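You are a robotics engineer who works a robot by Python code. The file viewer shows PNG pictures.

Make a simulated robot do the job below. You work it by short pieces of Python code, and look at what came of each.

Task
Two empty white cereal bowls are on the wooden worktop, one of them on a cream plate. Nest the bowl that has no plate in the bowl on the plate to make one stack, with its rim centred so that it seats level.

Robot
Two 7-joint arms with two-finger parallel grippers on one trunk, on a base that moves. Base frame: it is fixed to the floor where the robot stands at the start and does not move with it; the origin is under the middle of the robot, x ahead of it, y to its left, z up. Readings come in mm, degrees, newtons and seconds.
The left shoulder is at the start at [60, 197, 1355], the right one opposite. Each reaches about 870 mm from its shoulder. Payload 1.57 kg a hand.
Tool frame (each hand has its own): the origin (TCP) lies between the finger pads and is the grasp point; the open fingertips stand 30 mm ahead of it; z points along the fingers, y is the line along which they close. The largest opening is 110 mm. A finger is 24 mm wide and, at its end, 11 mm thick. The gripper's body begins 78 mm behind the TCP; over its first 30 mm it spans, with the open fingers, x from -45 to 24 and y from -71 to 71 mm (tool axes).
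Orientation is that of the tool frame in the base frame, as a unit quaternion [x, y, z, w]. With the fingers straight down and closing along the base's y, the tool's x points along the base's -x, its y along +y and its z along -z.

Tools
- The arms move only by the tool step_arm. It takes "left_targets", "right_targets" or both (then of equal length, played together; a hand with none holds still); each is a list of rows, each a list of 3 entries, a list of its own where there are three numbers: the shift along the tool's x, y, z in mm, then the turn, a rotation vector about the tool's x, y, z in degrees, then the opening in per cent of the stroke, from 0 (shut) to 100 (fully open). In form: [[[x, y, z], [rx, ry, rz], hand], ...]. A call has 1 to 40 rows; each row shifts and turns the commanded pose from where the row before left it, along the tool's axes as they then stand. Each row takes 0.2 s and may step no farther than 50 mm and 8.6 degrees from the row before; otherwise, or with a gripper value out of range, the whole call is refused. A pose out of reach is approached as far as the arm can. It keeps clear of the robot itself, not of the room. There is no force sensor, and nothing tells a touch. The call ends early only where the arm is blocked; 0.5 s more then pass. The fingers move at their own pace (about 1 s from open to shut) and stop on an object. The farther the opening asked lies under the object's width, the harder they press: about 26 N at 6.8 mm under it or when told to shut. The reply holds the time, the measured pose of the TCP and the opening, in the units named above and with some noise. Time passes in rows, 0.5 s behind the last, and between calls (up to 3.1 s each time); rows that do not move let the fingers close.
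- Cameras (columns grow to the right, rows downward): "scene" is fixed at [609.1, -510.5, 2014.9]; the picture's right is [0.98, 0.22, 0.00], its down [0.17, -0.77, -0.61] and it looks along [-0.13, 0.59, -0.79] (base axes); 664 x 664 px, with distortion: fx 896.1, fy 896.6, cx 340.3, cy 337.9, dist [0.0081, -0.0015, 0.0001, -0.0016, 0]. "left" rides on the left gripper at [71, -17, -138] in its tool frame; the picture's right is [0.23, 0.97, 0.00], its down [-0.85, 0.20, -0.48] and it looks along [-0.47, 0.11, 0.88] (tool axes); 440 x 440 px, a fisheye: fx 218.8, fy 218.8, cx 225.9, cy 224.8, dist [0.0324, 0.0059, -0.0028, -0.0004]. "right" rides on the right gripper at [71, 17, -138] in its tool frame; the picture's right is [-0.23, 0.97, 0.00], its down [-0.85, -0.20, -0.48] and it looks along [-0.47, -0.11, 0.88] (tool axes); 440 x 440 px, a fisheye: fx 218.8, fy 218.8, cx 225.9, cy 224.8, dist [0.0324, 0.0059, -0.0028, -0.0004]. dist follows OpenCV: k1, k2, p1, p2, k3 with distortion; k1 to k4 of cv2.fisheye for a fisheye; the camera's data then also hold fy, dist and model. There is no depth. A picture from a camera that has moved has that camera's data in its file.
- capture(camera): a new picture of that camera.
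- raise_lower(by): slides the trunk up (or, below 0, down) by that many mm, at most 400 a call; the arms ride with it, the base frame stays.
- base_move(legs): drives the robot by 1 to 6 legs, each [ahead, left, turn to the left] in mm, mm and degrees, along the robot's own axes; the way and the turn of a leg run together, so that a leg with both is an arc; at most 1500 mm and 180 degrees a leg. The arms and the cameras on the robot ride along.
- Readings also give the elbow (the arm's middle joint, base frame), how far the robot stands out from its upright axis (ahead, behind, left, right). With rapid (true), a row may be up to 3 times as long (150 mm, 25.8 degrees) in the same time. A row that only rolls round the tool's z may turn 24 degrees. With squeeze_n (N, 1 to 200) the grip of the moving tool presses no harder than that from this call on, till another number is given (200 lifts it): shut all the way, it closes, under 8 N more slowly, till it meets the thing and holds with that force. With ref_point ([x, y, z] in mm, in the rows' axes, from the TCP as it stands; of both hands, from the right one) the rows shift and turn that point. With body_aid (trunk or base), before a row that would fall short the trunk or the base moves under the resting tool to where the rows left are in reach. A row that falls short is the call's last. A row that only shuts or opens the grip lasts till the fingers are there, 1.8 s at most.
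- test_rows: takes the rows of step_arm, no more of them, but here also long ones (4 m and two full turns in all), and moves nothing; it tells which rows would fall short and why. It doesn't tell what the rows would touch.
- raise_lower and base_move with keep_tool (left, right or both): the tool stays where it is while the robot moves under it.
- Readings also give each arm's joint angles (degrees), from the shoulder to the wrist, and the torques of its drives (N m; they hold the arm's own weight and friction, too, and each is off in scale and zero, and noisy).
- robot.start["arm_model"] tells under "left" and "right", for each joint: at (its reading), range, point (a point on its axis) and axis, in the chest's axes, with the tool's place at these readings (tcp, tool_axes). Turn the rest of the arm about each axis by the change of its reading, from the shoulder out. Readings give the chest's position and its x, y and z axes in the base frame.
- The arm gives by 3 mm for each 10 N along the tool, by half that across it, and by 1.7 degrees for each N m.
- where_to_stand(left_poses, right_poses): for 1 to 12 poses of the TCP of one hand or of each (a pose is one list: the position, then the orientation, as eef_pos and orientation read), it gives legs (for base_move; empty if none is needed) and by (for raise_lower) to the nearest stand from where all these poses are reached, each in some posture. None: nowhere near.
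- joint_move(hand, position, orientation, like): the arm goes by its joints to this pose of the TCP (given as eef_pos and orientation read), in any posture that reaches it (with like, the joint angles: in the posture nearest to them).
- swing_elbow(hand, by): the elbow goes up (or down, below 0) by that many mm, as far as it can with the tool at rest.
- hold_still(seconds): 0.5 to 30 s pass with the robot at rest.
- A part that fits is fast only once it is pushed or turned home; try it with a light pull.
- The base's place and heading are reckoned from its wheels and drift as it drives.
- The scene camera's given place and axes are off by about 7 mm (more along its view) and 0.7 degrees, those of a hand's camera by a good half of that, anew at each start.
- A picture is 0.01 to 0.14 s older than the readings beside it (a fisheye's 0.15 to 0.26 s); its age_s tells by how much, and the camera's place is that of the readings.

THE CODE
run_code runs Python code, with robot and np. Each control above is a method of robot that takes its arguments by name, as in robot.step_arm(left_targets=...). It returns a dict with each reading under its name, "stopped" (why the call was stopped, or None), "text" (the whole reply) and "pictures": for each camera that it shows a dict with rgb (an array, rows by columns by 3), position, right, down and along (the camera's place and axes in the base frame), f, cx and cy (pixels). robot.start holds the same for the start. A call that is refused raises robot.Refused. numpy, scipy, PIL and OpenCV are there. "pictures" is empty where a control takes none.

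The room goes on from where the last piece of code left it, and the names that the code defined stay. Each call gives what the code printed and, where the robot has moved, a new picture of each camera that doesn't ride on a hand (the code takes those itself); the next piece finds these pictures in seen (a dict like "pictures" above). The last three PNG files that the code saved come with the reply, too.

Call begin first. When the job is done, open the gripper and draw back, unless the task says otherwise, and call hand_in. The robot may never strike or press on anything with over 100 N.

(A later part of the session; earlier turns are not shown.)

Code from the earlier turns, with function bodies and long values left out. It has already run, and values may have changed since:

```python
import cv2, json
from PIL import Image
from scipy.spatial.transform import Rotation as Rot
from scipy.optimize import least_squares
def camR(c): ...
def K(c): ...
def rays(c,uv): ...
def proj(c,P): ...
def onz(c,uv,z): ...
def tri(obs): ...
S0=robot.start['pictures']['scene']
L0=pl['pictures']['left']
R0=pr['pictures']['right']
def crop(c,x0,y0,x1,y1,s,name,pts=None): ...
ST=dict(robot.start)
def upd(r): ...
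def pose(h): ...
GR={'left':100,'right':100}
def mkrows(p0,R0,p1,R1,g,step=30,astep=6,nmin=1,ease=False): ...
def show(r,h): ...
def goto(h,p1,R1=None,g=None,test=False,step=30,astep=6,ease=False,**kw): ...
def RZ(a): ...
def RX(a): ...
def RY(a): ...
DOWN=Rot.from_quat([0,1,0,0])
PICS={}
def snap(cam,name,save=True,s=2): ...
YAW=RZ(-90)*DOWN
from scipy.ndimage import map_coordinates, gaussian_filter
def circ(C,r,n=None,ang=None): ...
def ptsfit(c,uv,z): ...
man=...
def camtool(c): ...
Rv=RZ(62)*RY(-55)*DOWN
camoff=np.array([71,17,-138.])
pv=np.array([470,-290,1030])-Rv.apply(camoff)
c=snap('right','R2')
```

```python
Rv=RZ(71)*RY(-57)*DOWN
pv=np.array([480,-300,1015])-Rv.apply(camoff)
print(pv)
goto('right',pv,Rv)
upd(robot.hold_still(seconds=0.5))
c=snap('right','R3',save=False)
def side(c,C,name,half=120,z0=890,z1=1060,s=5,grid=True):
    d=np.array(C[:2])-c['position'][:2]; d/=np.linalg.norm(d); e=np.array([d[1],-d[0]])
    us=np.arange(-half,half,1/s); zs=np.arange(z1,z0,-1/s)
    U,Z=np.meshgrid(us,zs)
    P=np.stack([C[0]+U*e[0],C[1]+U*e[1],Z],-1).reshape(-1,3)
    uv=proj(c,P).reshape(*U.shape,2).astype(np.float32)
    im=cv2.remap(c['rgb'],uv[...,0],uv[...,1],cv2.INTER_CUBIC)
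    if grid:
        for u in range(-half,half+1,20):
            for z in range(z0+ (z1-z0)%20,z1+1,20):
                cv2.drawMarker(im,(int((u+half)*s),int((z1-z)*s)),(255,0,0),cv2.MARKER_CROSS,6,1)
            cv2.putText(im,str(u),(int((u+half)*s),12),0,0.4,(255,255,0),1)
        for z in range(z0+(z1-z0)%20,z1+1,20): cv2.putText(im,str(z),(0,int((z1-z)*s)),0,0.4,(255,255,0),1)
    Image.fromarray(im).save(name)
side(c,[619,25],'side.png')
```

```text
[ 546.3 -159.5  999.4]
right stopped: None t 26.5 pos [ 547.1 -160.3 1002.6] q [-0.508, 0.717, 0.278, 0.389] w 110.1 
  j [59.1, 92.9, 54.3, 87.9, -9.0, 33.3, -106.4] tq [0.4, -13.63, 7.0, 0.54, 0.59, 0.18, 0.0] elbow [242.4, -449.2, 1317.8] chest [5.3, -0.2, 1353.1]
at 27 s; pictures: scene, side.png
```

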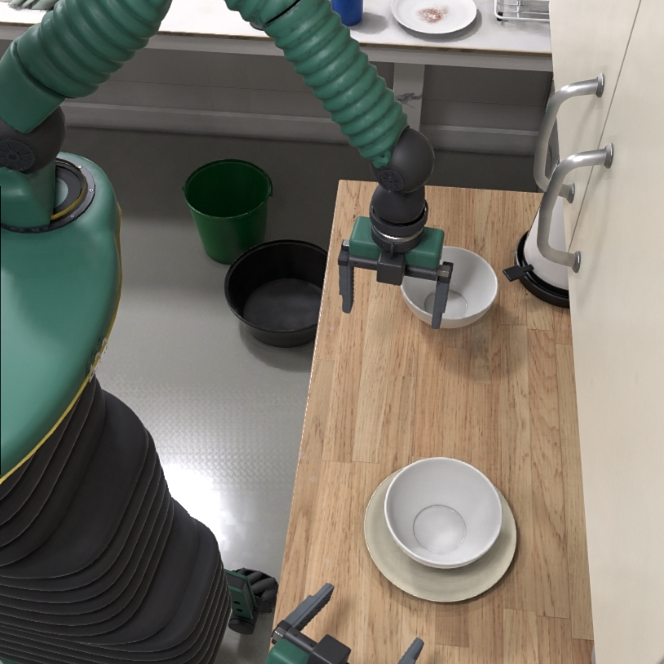

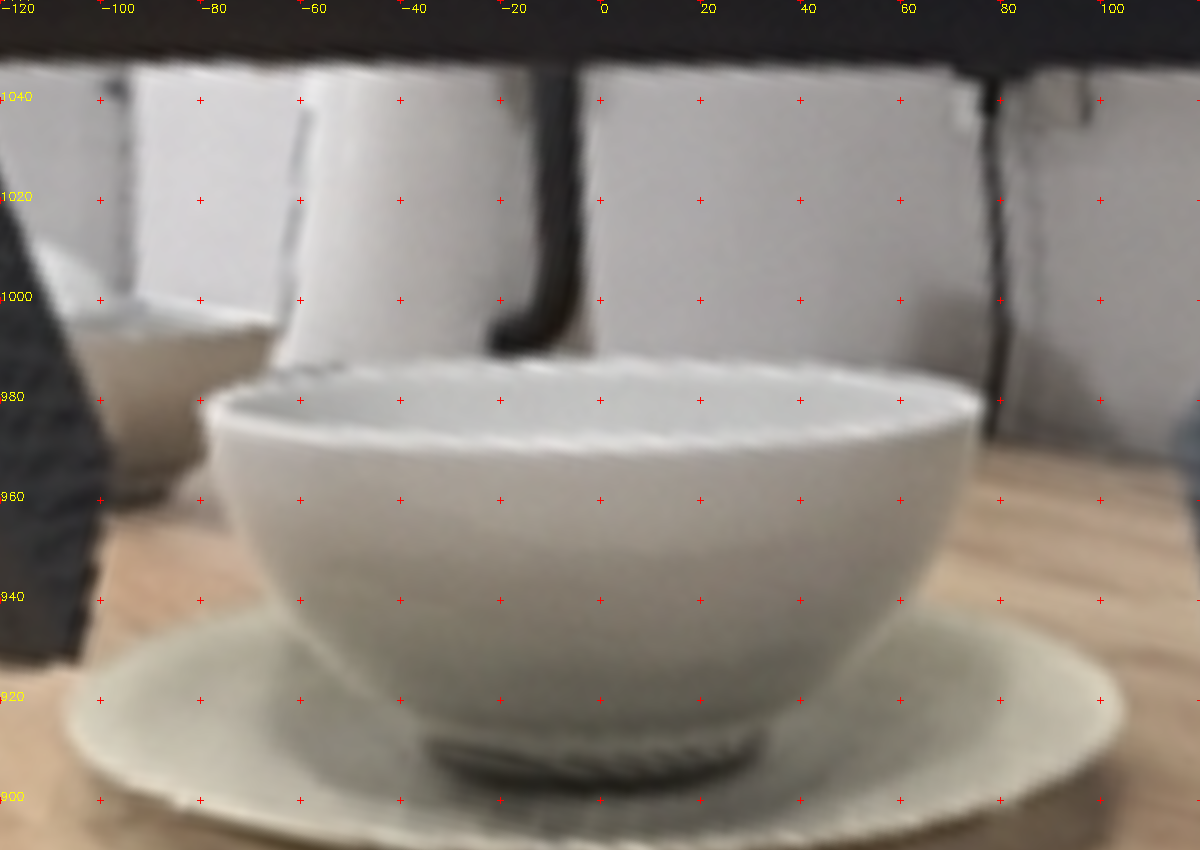

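```python
def graspR(az,tilt): return RZ(az-180)*RY(-tilt)*YAW
def grasppose(C,az,tilt,depth,rmid=73.5):
    R=graspR(az,tilt); u=np.array([np.cos(np.radians(az)),np.sin(np.radians(az)),0])
    return np.array(C,float)+u*rmid+R.apply([0,0,depth-30]),R
B=np.array([619,25,985.]); A=np.array([565,410,981.])
p,R=grasppose(B,157,13,-15); print(p,R.apply([0,0,1]))
goto('left',p+[0,0,40],R,g=25)
goto('left',p,R)
upd(robot.hold_still(seconds=0.7)); show(ST,'left')
c=snap('right','R4',save=False); side(c,[619,25],'side.png'); l=snap('left','L5')
tp,tR=pose('left'); w=ST['left_gripper_width']
print('tips',tp+tR.apply([[0,w/2,30],[0,-w/2,30]]))
```

```text
[ 542.    57.7 1028.8] [ 0.2 -0.1 -1. ]
left stopped: None t 29.5 pos [ 540.    59.3 1071.4] q [0.83, 0.546, 0.063, 0.097] w 27.2 
  j [-0.1, 46.5, 19.2, 102.5, -30.8, 22.2, -73.6] tq [0.71, -14.11, 2.05, -4.88, -0.02, -0.28, -0.01] elbow [306.6, 185.0, 1542.5] chest [4.1, -1.2, 1353.8]
left stopped: None t 30.4 pos [ 541.2   57.7 1025. ] q [0.828, 0.549, 0.06, 0.094] w 27.2 
  j [-3.0, 53.0, 15.6, 99.8, -32.6, 18.0, -71.6] tq [0.15, -15.54, 1.49, -4.09, -0.07, -0.28, 0.01] elbow [328.4, 174.2, 1515.2] chest [4.5, -1.4, 1353.8]
left stopped: None t 31.1 pos [ 540.8   57.9 1025.1] q [0.828, 0.549, 0.06, 0.094] w 27.2 
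  j [-3.1, 53.0, 15.6, 99.8, -32.6, 18.0, -71.5] tq [0.29, -15.39, 1.61, -4.1, -0.02, -0.28, 0.06] elbow [328.4, 174.2, 1515.2] chest [4.1, -1.2, 1353.8]
tips [[559.1  50.  998.9]
 [534.7  60.4 992.8]]
at 31 s; pictures: scene, side.png, L5.png
```

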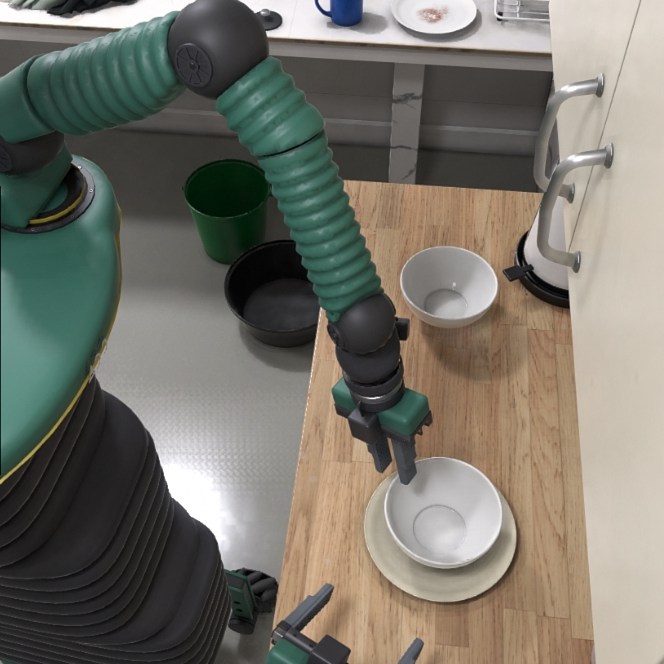

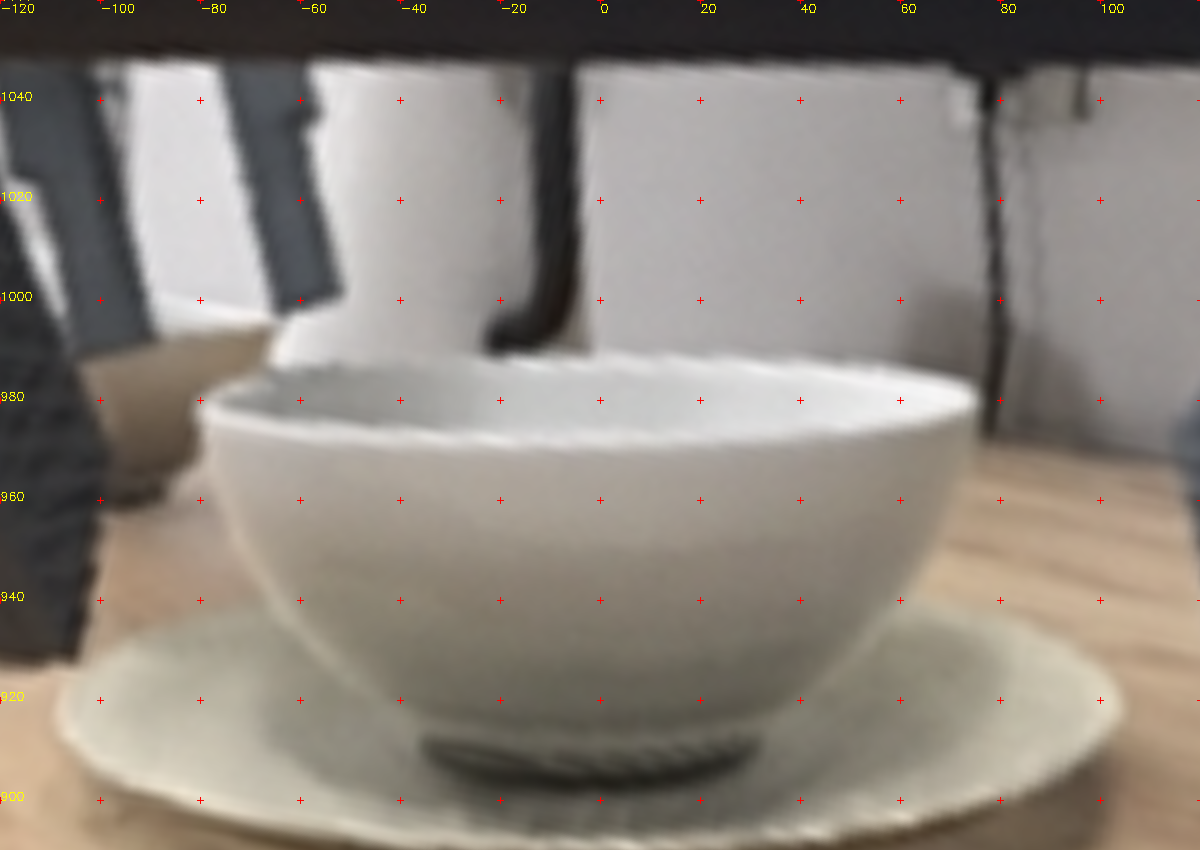

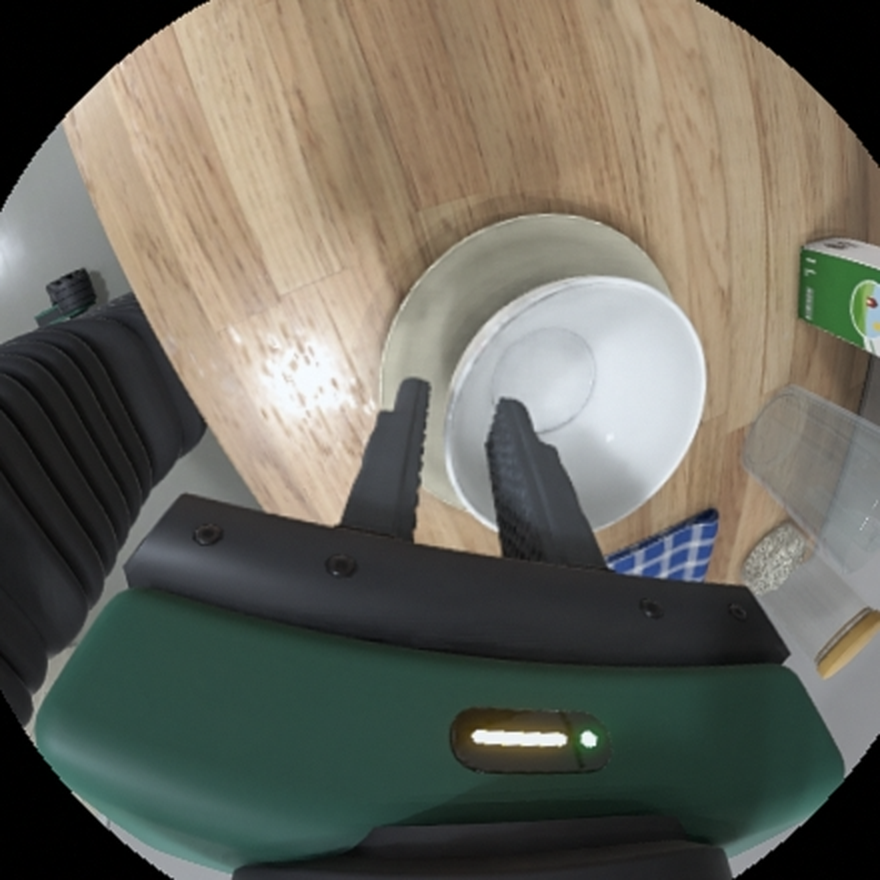

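```python
def edgefit(c,C,r=76,n=(0,0),fit='xyz',ang=None,win=4,iters=3,name=None,chan=2,mask=None):
    # outer edge of the rim: bright (blue channel) inside, darker outside
    img=gaussian_filter(c['rgb'][...,chan].astype(float),0.6)
    if ang is None: ang=np.arange(0,360,4)
    x=np.array([*C,r,*n],float); idx=[dict(x=0,y=1,z=2,r=3,a=4,b=5)[k] for k in fit]
    for it in range(iters):
        uv=proj(c,circ(x[:3],x[3],x[4:],ang)); t=proj(c,circ(x[:3],x[3],x[4:],ang+0.5))-uv
        nn=np.stack([t[:,1],-t[:,0]],1); nn/=np.linalg.norm(nn,axis=1,keepdims=True)
        cen=proj(c,[x[:3]])[0]; nn*=np.sign(((uv-cen)*nn).sum(1))[:,None]
        s=np.arange(-win,win+.01,.2)
        Q=uv[:,None]+s[None,:,None]*nn[:,None]
        I=map_coordinates(img,[Q[...,1],Q[...,0]],order=3,mode='nearest')
        G=-np.gradient(I,.2,axis=1); k=G.argmax(1); gm=G.max(1)
        E=Q[np.arange(len(k)),k]; ok=(gm>6)&(k>0)&(k<len(s)-1)&(I.max(1)>140)&(I.min(1)>70)
        if mask is not None: ok&=mask(E)
        def f(v):
            y=x.copy(); y[idx]=v
            return ((proj(c,circ(y[:3],y[3],y[4:],ang))-E)*nn).sum(1)[ok]
        so=least_squares(f,x[idx],loss='cauchy',f_scale=0.4,x_scale=1,diff_step=None); x[idx]=so.x
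        win=max(2,win*0.6)
    if name:
        lo=np.maximum(uv.min(0)-15,0).astype(int); hi=(uv.max(0)+15).astype(int)
        crop(c,lo[0],lo[1],hi[0],hi[1],5,name,[(E[ok],(255,0,0)),(proj(c,circ(x[:3],x[3],x[4:])),(0,120,255))])
    return x,ok.sum(),round(float(np.median(np.abs(so.fun))),2)
for n,C in (('L1',A),('L2',A),('L3',A),('S0',A+[7,0,0]),('L4',B),('L5',B),('S0',B)):
    print(n,edgefit(PICS[n],C,name='f.png' if n=='L5' else None))
goto('left',p+[0,0,40],R)
pa,Ra=grasppose([563,411,978],157,13,-15)
goto('left',pa+[0,0,40],Ra,ease=True)
goto('left',pa,Ra)
upd(robot.hold_still(seconds=0.7)); show(ST,'left')
l=snap('left','L6')
print(edgefit(l,A,name='g.png'))
```

```text
L1 (array([564.3, 411.3, 981.5,  76. ,   0. ,   0. ]), np.int64(76), 0.23)
L2 (array([565.6, 408.2, 981. ,  76. ,   0. ,   0. ]), np.int64(82), 0.2)
L3 (array([565.7, 411.2, 977.9,  76. ,   0. ,   0. ]), np.int64(36), 0.1)
S0 (array([570.7, 425.3, 961.6,  76. ,   0. ,   0. ]), np.int64(90), 0.03)
L4 (array([617.8,  25.1, 985.6,  76. ,   0. ,   0. ]), np.int64(79), 0.19)
L5 (array([613.8,  23.7, 991.2,  76. ,   0. ,   0. ]), np.int64(52), 0.18)
S0 (array([621.5,  35.1, 966.1,  76. ,   0. ,   0. ]), np.int64(90), 0.18)
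left stopped: None t 32.3 pos [ 546.1   55.7 1071. ] q [0.829, 0.547, 0.064, 0.094] w 27.2 
  j [-0.7, 47.1, 19.1, 101.1, -31.0, 23.0, -73.0] tq [-0.16, -15.05, 1.77, -4.4, -0.1, -0.37, 0.07] elbow [310.7, 180.5, 1539.5] chest [4.5, -1.0, 1353.8]
left stopped: None t 37.7 pos [ 481.3  443.3 1061.7] q [0.829, 0.547, 0.065, 0.095] w 27.2 
  j [62.7, 54.4, 36.2, 98.6, -34.1, 31.0, -125.1] tq [0.12, -14.73, 3.7, -3.88, 0.06, -0.33, 0.07] elbow [201.8, 426.5, 1513.1] chest [3.3, -0.2, 1354.5]
left stopped: None t 38.7 pos [ 487.   443.8 1024.9] q [0.826, 0.552, 0.059, 0.095] w 27.2 
  j [59.6, 59.8, 32.9, 95.3, -35.8, 28.6, -123.8] tq [-0.11, -15.4, 3.65, -3.62, 0.05, -0.34, 0.1] elbow [219.0, 428.7, 1484.7] chest [3.1, 0.2, 1354.5]
left stopped: None t 39.4 pos [ 487.   443.5 1025.1] q [0.826, 0.552, 0.06, 0.094] w 27.2 
  j [59.6, 59.7, 32.9, 95.3, -35.8, 28.6, -123.8] tq [0.28, -15.0, 3.88, -3.98, 0.08, -0.24, 0.05] elbow [219.0, 428.7, 1484.7] chest [3.1, -0.1, 1354.5]
(array([564.6, 406.8, 981.7,  76. ,   0. ,   0. ]), np.int64(71), 0.21)
at 39 s; pictures: scene, f.png, L6.png, g.png
```

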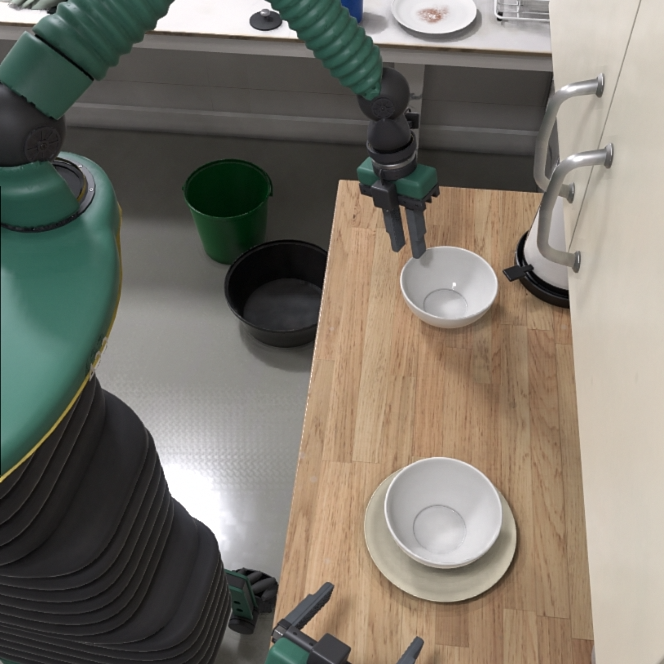

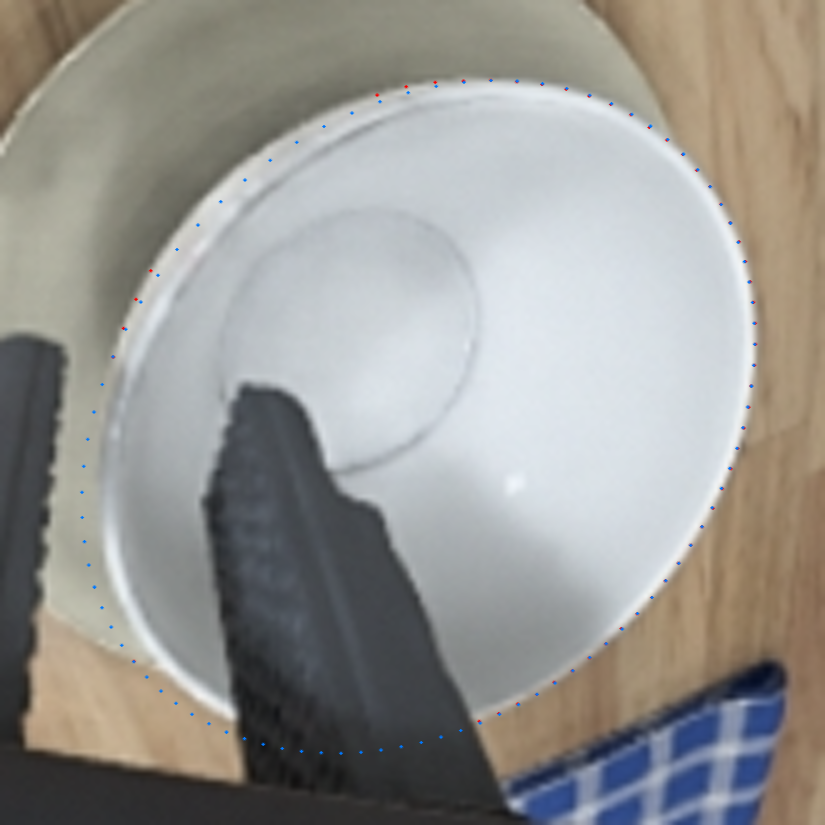

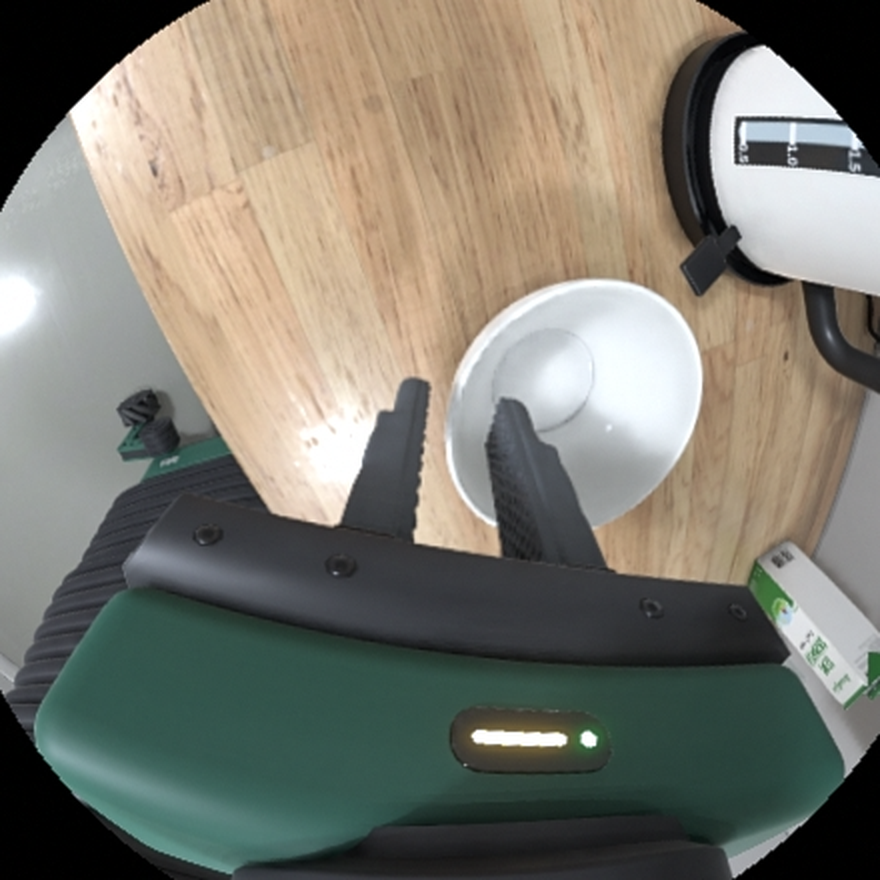

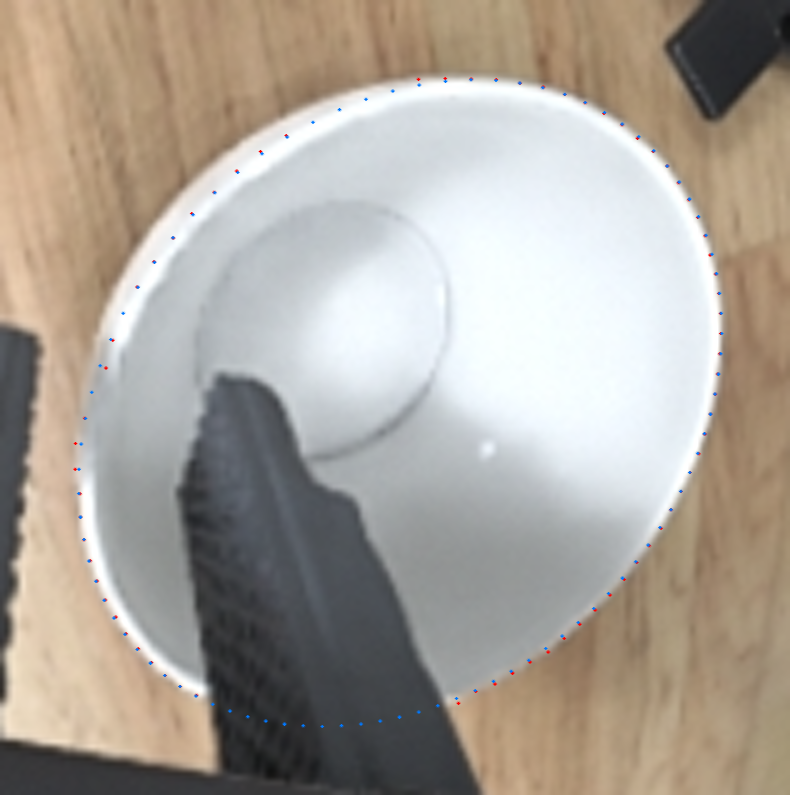

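```python
A=np.array([562.5,410.5,978.])
pg,Rg=grasppose(A,157,13,19); print(pg)
goto('left',pg,Rg,step=10)
upd(robot.hold_still(seconds=0.7)); show(ST,'left')
tp,tR=pose('left'); print('err in tool',tR.inv().apply(pg-tp))
l=snap('left','L7')
print(edgefit(l,[564.6,406.8,981.7],name='g.png'))
c=snap('scene','S1',save=False); crop(c,370,200,530,340,6,'s.png')
```

```text
[492.6 440.2 988.7]
left stopped: None t 40.7 pos [493.6 441.1 987.3] q [0.829, 0.548, 0.062, 0.096] w 27.2 
  j [57.2, 64.9, 30.5, 92.2, -37.6, 25.5, -123.6] tq [0.47, -15.84, 3.61, -3.32, 0.06, -0.36, 0.07] elbow [234.3, 437.1, 1458.7] chest [3.6, -0.1, 1354.5]
left stopped: None t 41.4 pos [493.4 441.1 987.5] q [0.829, 0.548, 0.062, 0.096] w 27.2 
  j [57.2, 64.9, 30.5, 92.3, -37.5, 25.5, -123.5] tq [0.26, -15.63, 3.86, -3.53, 0.07, -0.27, 0.05] elbow [231.3, 430.5, 1457.1] chest [3.4, -0.1, 1354.5]
err in tool [-1.2 -0.1 -1.3]
(array([565.1, 408.6, 982.4,  76. ,   0. ,   0. ]), np.int64(62), 0.2)
at 41 s; pictures: scene, L7.png, g.png, s.png
```

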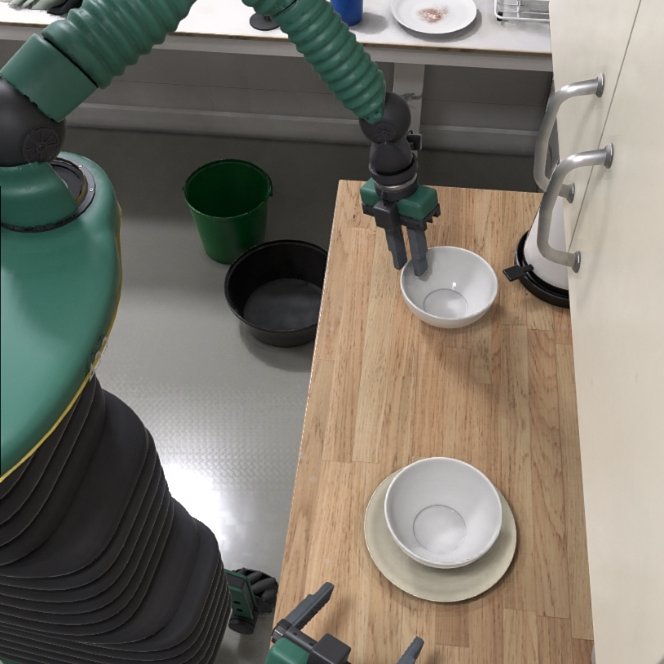

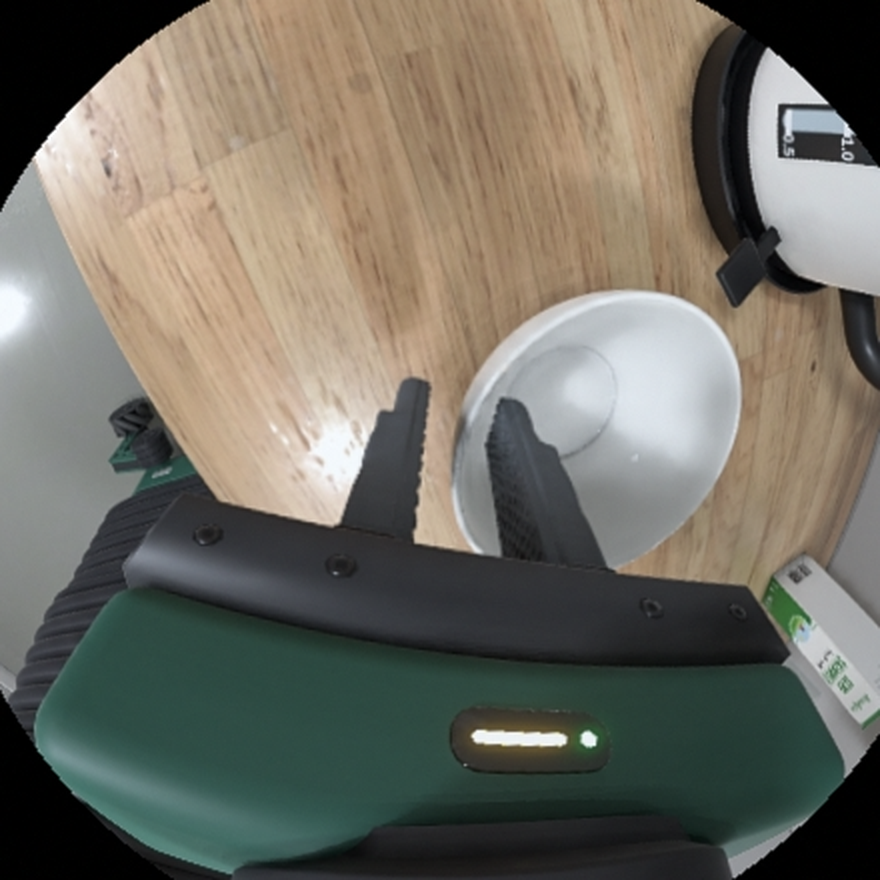

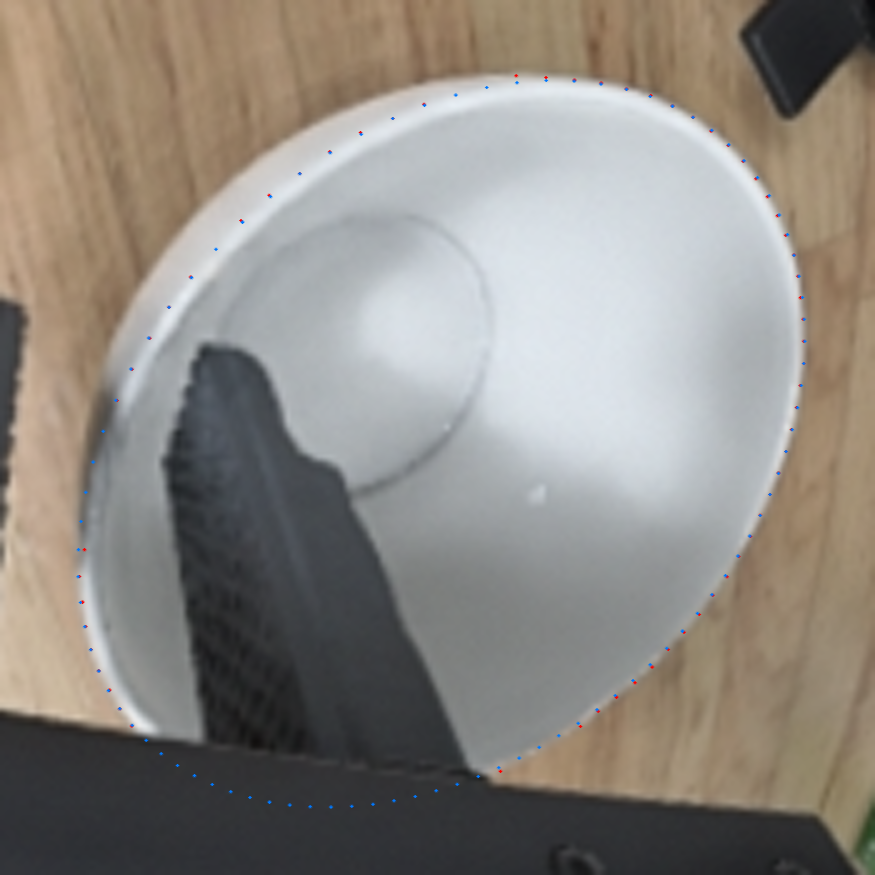

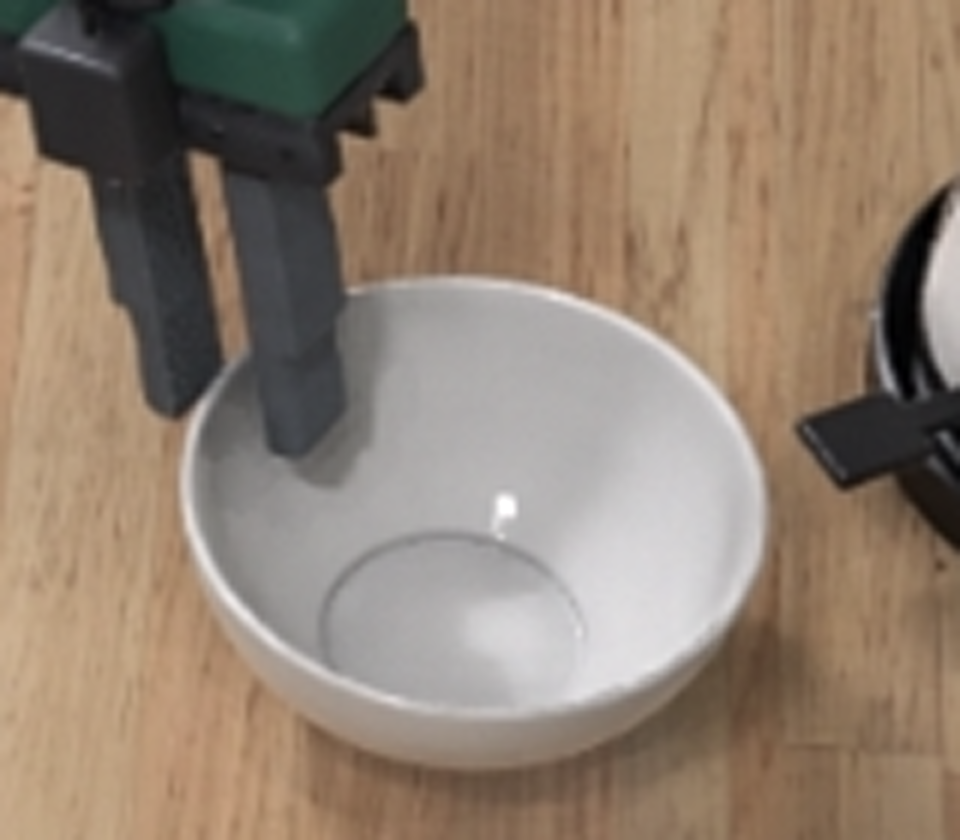

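```python
Z=[0,0,0]
def rel(h,d,g=None,n=1,rot=None,pre=0,post=0,**kw):
    # shift d in base axes (and rotation vector rot in base axes, degrees) in n rows
    p0,R0=pose(h)
    if g is None: g=GR[h]
    GR[h]=g
    R1=R0 if rot is None else Rot.from_rotvec(rot,degrees=True)*R0
    rows=[[Z,Z,g]]*pre+mkrows(p0,R0,p0+np.array(d,float),R1,g,step=45,astep=8,nmin=n)+[[Z,Z,g]]*post
    r=upd(robot.step_arm(**{h+'_targets':rows},**kw)); show(r,h); return r
r=upd(robot.step_arm(left_targets=[[Z,Z,g] for g in (20,15,11,8,5,2,0,0,0,0)])); GR['left']=0; show(r,'left')
l=snap('left','L8',save=False)
print('closed',edgefit(l,[565.1,408.6,982.4],fit='xyzab',name='f.png'))
print('ref   ',edgefit(PICS['L7'],[565.1,408.6,982.4],fit='xyzab'))
rel('left',[0,0,15],n=5,post=3)
l=snap('left','L9')
print('lifted',edgefit(l,[565.1,408.6,997],fit='xyzab',name='g.png',win=7,iters=5))
```

```text
left stopped: None t 45.2 pos [493.2 439.5 988.9] q [0.829, 0.545, 0.067, 0.104] w 4.1 
  j [58.1, 65.1, 31.2, 92.6, -37.5, 25.0, -124.4] tq [0.9, -14.15, 2.2, -3.22, -0.12, 0.31, 0.12] elbow [230.0, 440.4, 1456.8] chest [3.4, -1.4, 1354.6]
closed (array([564.7, 411.5, 982.7,  76. ,  -0.5,   0.9]), np.int64(51), 0.06)
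ref    (array([565.3, 408.6, 982.5,  76. ,  -0.7,   0.3]), np.int64(62), 0.02)
left stopped: None t 47.3 pos [ 493.5  442.3 1002.4] q [0.829, 0.547, 0.063, 0.096] w 6.8 
  j [58.1, 63.0, 31.7, 93.4, -37.0, 26.8, -123.9] tq [0.1, -15.68, 4.54, -3.71, 0.17, -0.71, 0.04] elbow [230.9, 433.7, 1470.5] chest [3.7, -0.1, 1353.8]
lifted (array([741.4, 357.7, 757.7,  76. ,  18.5, -53.8]), np.int64(29), 0.12)
at 47 s; pictures: scene, f.png, L9.png, g.png
```

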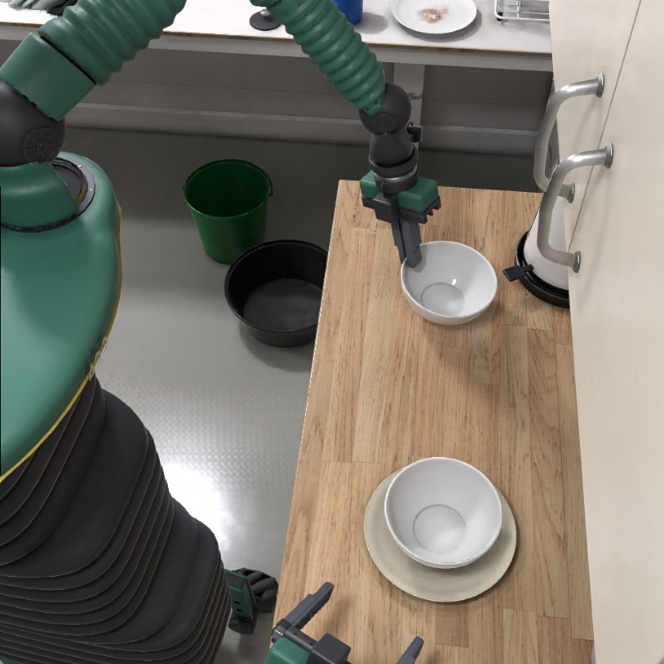

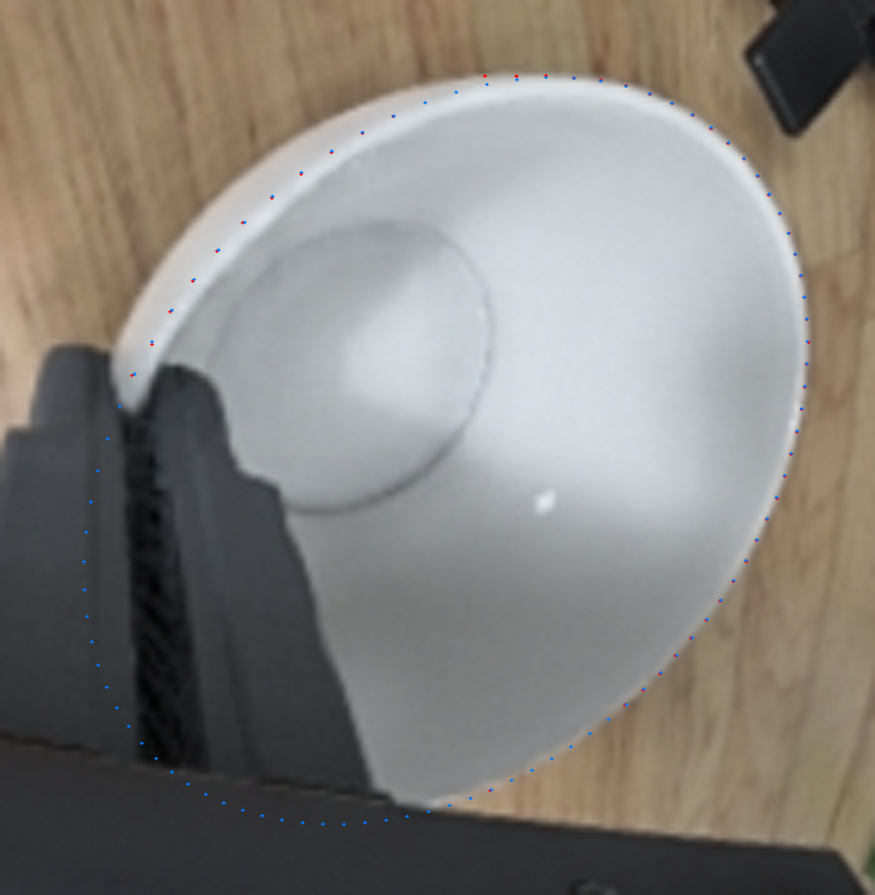

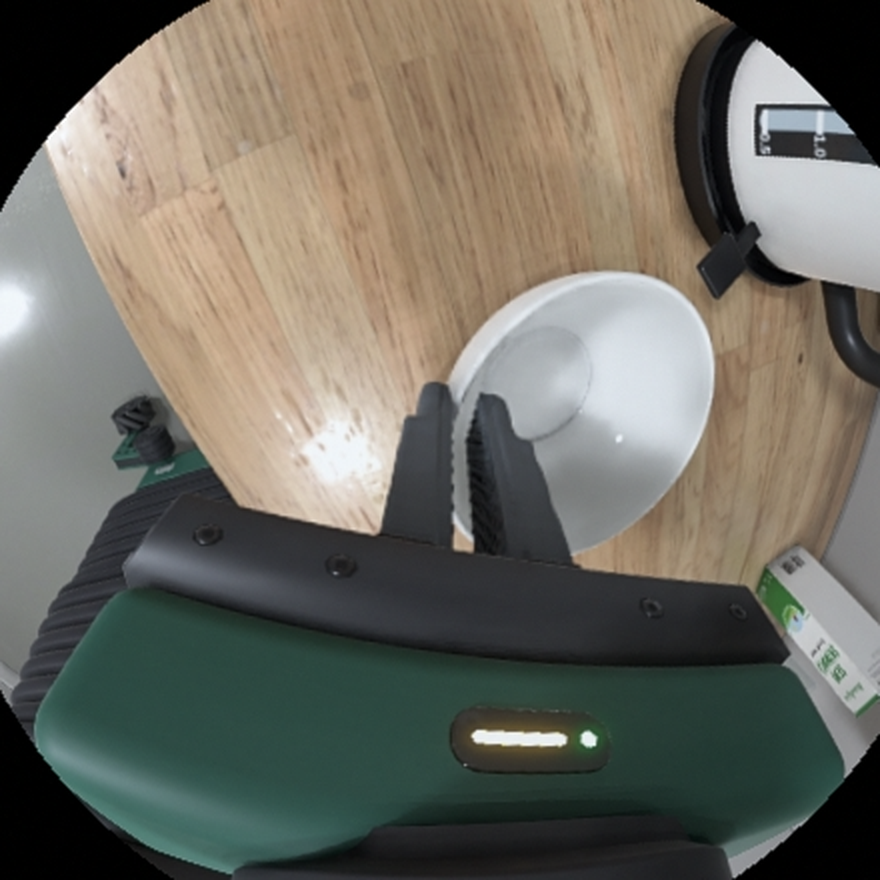

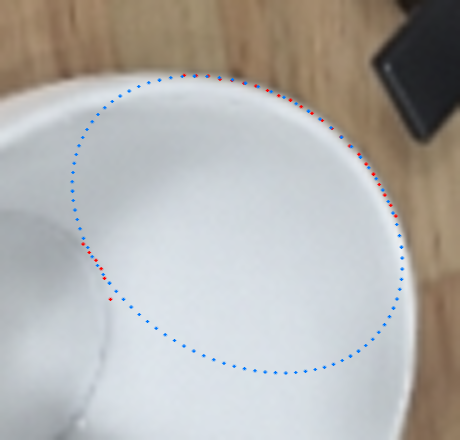

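```python
def pickfit(c,uv,x0):
    # fit centre+tilt of circle r=76 to hand-picked outer rim points
    uv=np.array(uv,float); aa=np.arange(0,360,.5)
    def f(x):
        Q=proj(c,circ(x[:3],76,x[3:],aa)); D=np.linalg.norm(Q[None]-uv[:,None],axis=2); k=D.argmin(1)
        t=Q[(k+1)%len(aa)]-Q[k-1]; t/=np.linalg.norm(t,axis=1,keepdims=True)
        e=uv-Q[k]; return e[:,0]*t[:,1]-e[:,1]*t[:,0]
    s=least_squares(f,x0); return s.x,np.abs(s.fun).max()
l=PICS['L9']
x,e=pickfit(l,np.array([(620,271),(680,290),(714,370),(690,465),(640,522),(590,549),(560,290),(500,340),(455,515)])/2-.25,[563,410,985,3,8]); print(x,e)
print(edgefit(l,x[:3],n=x[3:],fit='xyzab',name='g.png',win=2))
c=snap('scene','S2',save=False); print(edgefit(c,[571,425,968],n=(3,8),fit='xyzab',name='s.png'), edgefit(PICS['S0'],[571,425,962],fit='xyzab'))
c=snap('right','R5',save=False); side(c,[563,410],'side.png',half=120,z0=880,z1=1060)
```

```text
[564.2 413.1 984.1   1.1   6.2] 1.0646837526829305
(array([561.7, 413.5, 983.9,  76. ,   1.5,   5.2]), np.int64(57), 0.08)
(array([570. , 430.9, 963.7,  76. ,   2.3,   4.7]), np.int64(77), 0.03) (array([570.7, 425.2, 961.7,  76. ,   0. ,  -0.1]), np.int64(90), 0.02)
at 47 s; pictures: g.png, s.png, side.png
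```

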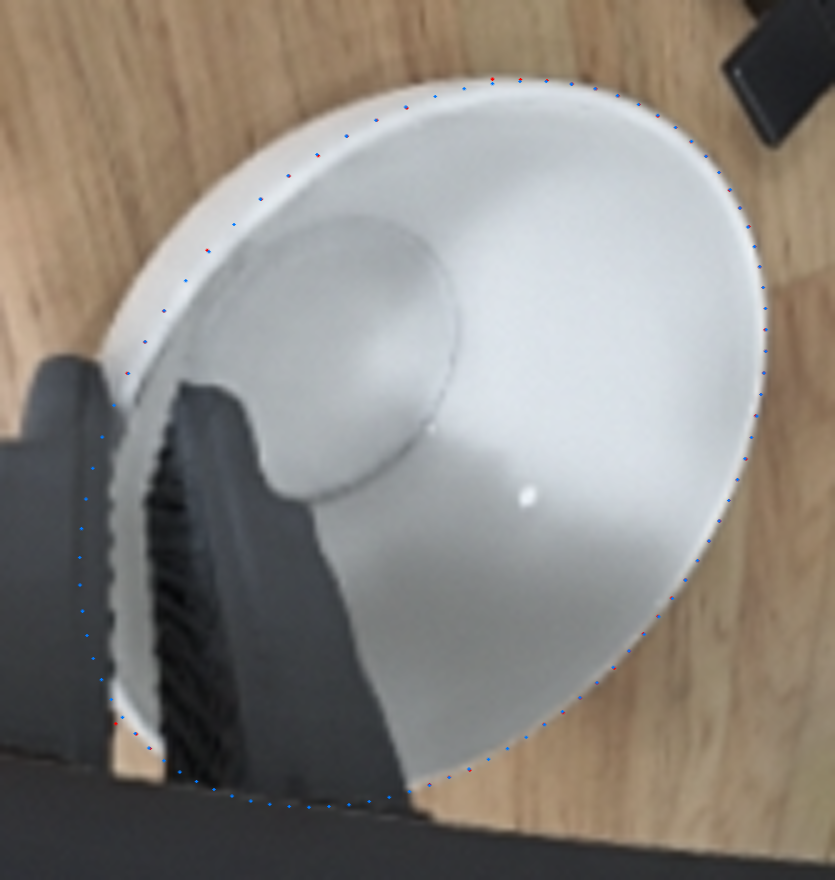

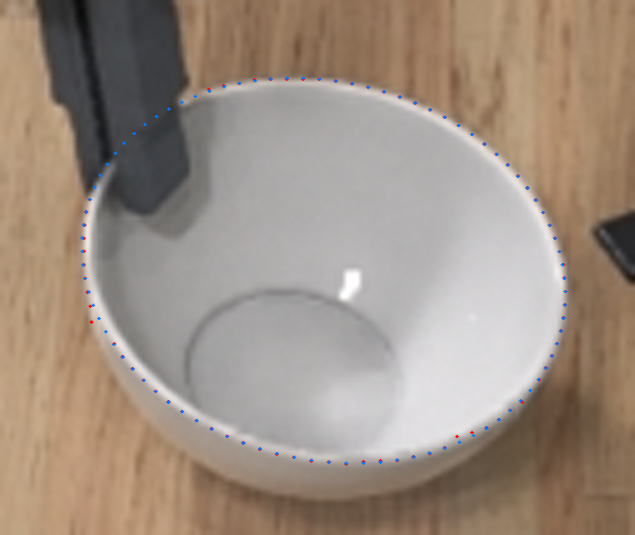

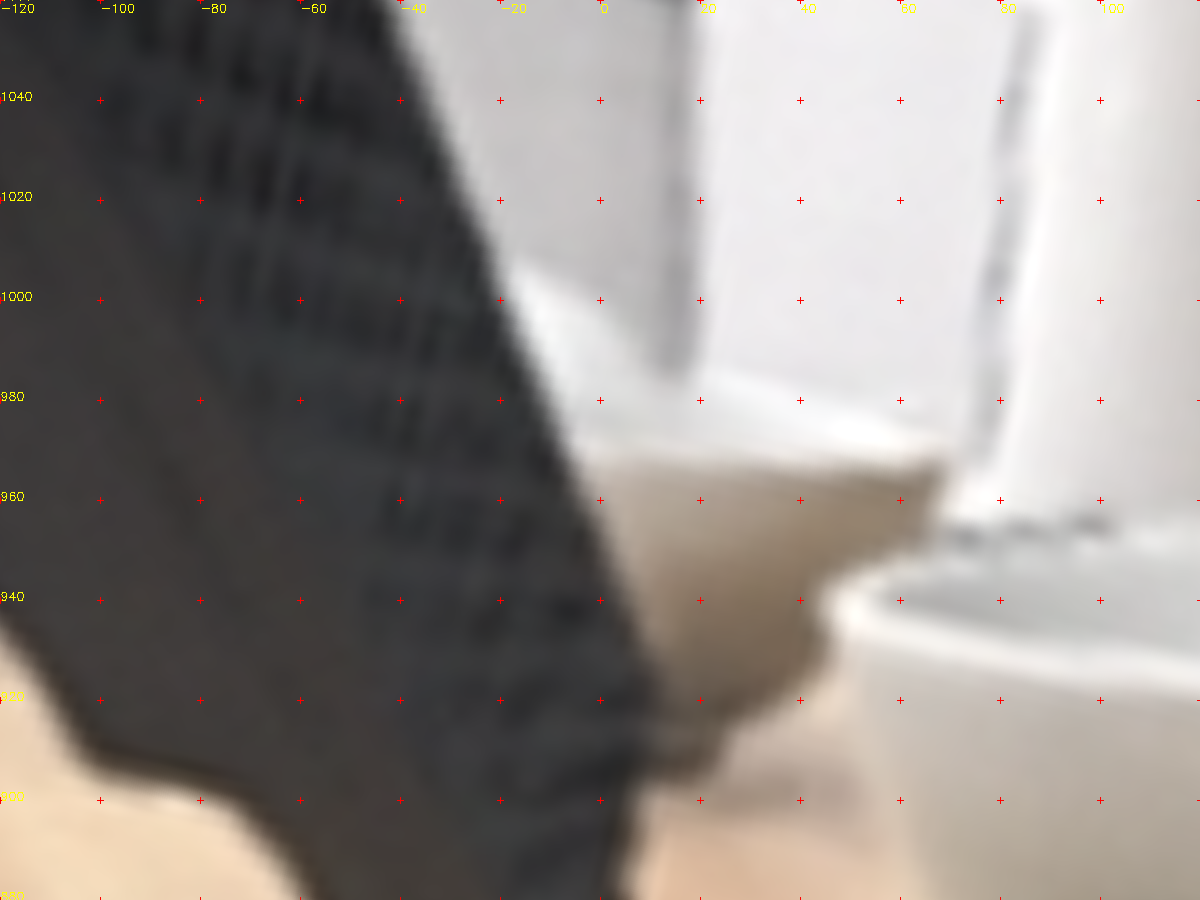

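```python
for i in range(3):
    r=upd(robot.hold_still(seconds=0.5)); show(r,'left')
print(r['text'])
l=snap('left','L10',save=False)
ims=[cv2.resize(PICS[n]['rgb'][170:290,180:300],None,fx=4,fy=4,interpolation=cv2.INTER_CUBIC) for n in('L8','L9','L10')]
Image.fromarray(np.hstack(ims)).save('cmp.png')
print(edgefit(l,x[:3],n=x[3:],fit='xyzab',name='g.png',win=3))
```

```text
left stopped: None t 47.9 pos [ 492.5  440.1 1002.3] q [0.83, 0.546, 0.061, 0.094] w 3.6 
  j [58.0, 63.0, 31.6, 93.2, -37.0, 27.0, -123.8] tq [0.4, -15.72, 4.37, -4.36, 0.15, -0.41, 0.02] elbow [229.4, 434.4, 1466.7] chest [4.1, 0.0, 1353.8]
left stopped: None t 48.4 pos [ 492.5  440.2 1002.3] q [0.83, 0.546, 0.061, 0.095] w 3.6 
  j [58.0, 63.0, 31.6, 93.2, -37.0, 27.0, -123.8] tq [0.3, -16.15, 4.49, -4.22, 0.15, -0.54, 0.07] elbow [229.4, 434.4, 1466.7] chest [4.2, 0.1, 1353.8]
left stopped: None t 48.9 pos [ 492.5  440.2 1002.3] q [0.83, 0.546, 0.061, 0.095] w 3.4 
  j [58.0, 63.0, 31.6, 93.2, -37.0, 27.0, -123.8] tq [0.22, -16.24, 4.42, -4.2, 0.14, -0.57, 0.06] elbow [229.4, 434.4, 1466.7] chest [4.2, 0.1, 1353.8]
time_s: 48.9
left_eef_pos: [492.5, 440.2, 1002.3]
left_orientation: [0.83, 0.546, 0.061, 0.095]
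left_gripper_width: 3.4
left_joint angles: [58.0, 63.0, 31.6, 93.2, -37.0, 27.0, -123.8]
left_joint torques: [0.22, -16.24, 4.42, -4.2, 0.14, -0.57, 0.06]
left_elbow: [229.4, 434.4, 1466.7]
right_eef_pos: [548.8, -159.8, 1003.3]
right_orientation: [-0.508, 0.717, 0.278, 0.389]
right_gripper_width: 110.1
right_joint angles: [59.1, 92.9, 54.3, 87.8, -9.0, 33.3, -106.4]
right_joint torques: [-0.02, -13.21, 7.03, 0.25, 0.57, 0.26, -0.04]
right_elbow: [240.9, -447.8, 1320.9]
trunk travel left (down, up): [-850.0, 140.0]
robot x, y, heading: [-3.4, -2.3, 0.0]
stands out: [621.0, 289.0, 549.0, 519.0]
chest position: [4.2, 0.1, 1353.8]
chest axes: [[1.0, 0.0, -0.0026], [0.0, 1.0, -0.0006], [0.0026, 0.0006, 1.0]]
(array([565.1, 412.3, 983.4,  76. ,   1.2,   5.1]), np.int64(58), 0.01)
at 49 s; pictures: scene, cmp.png, g.png
```

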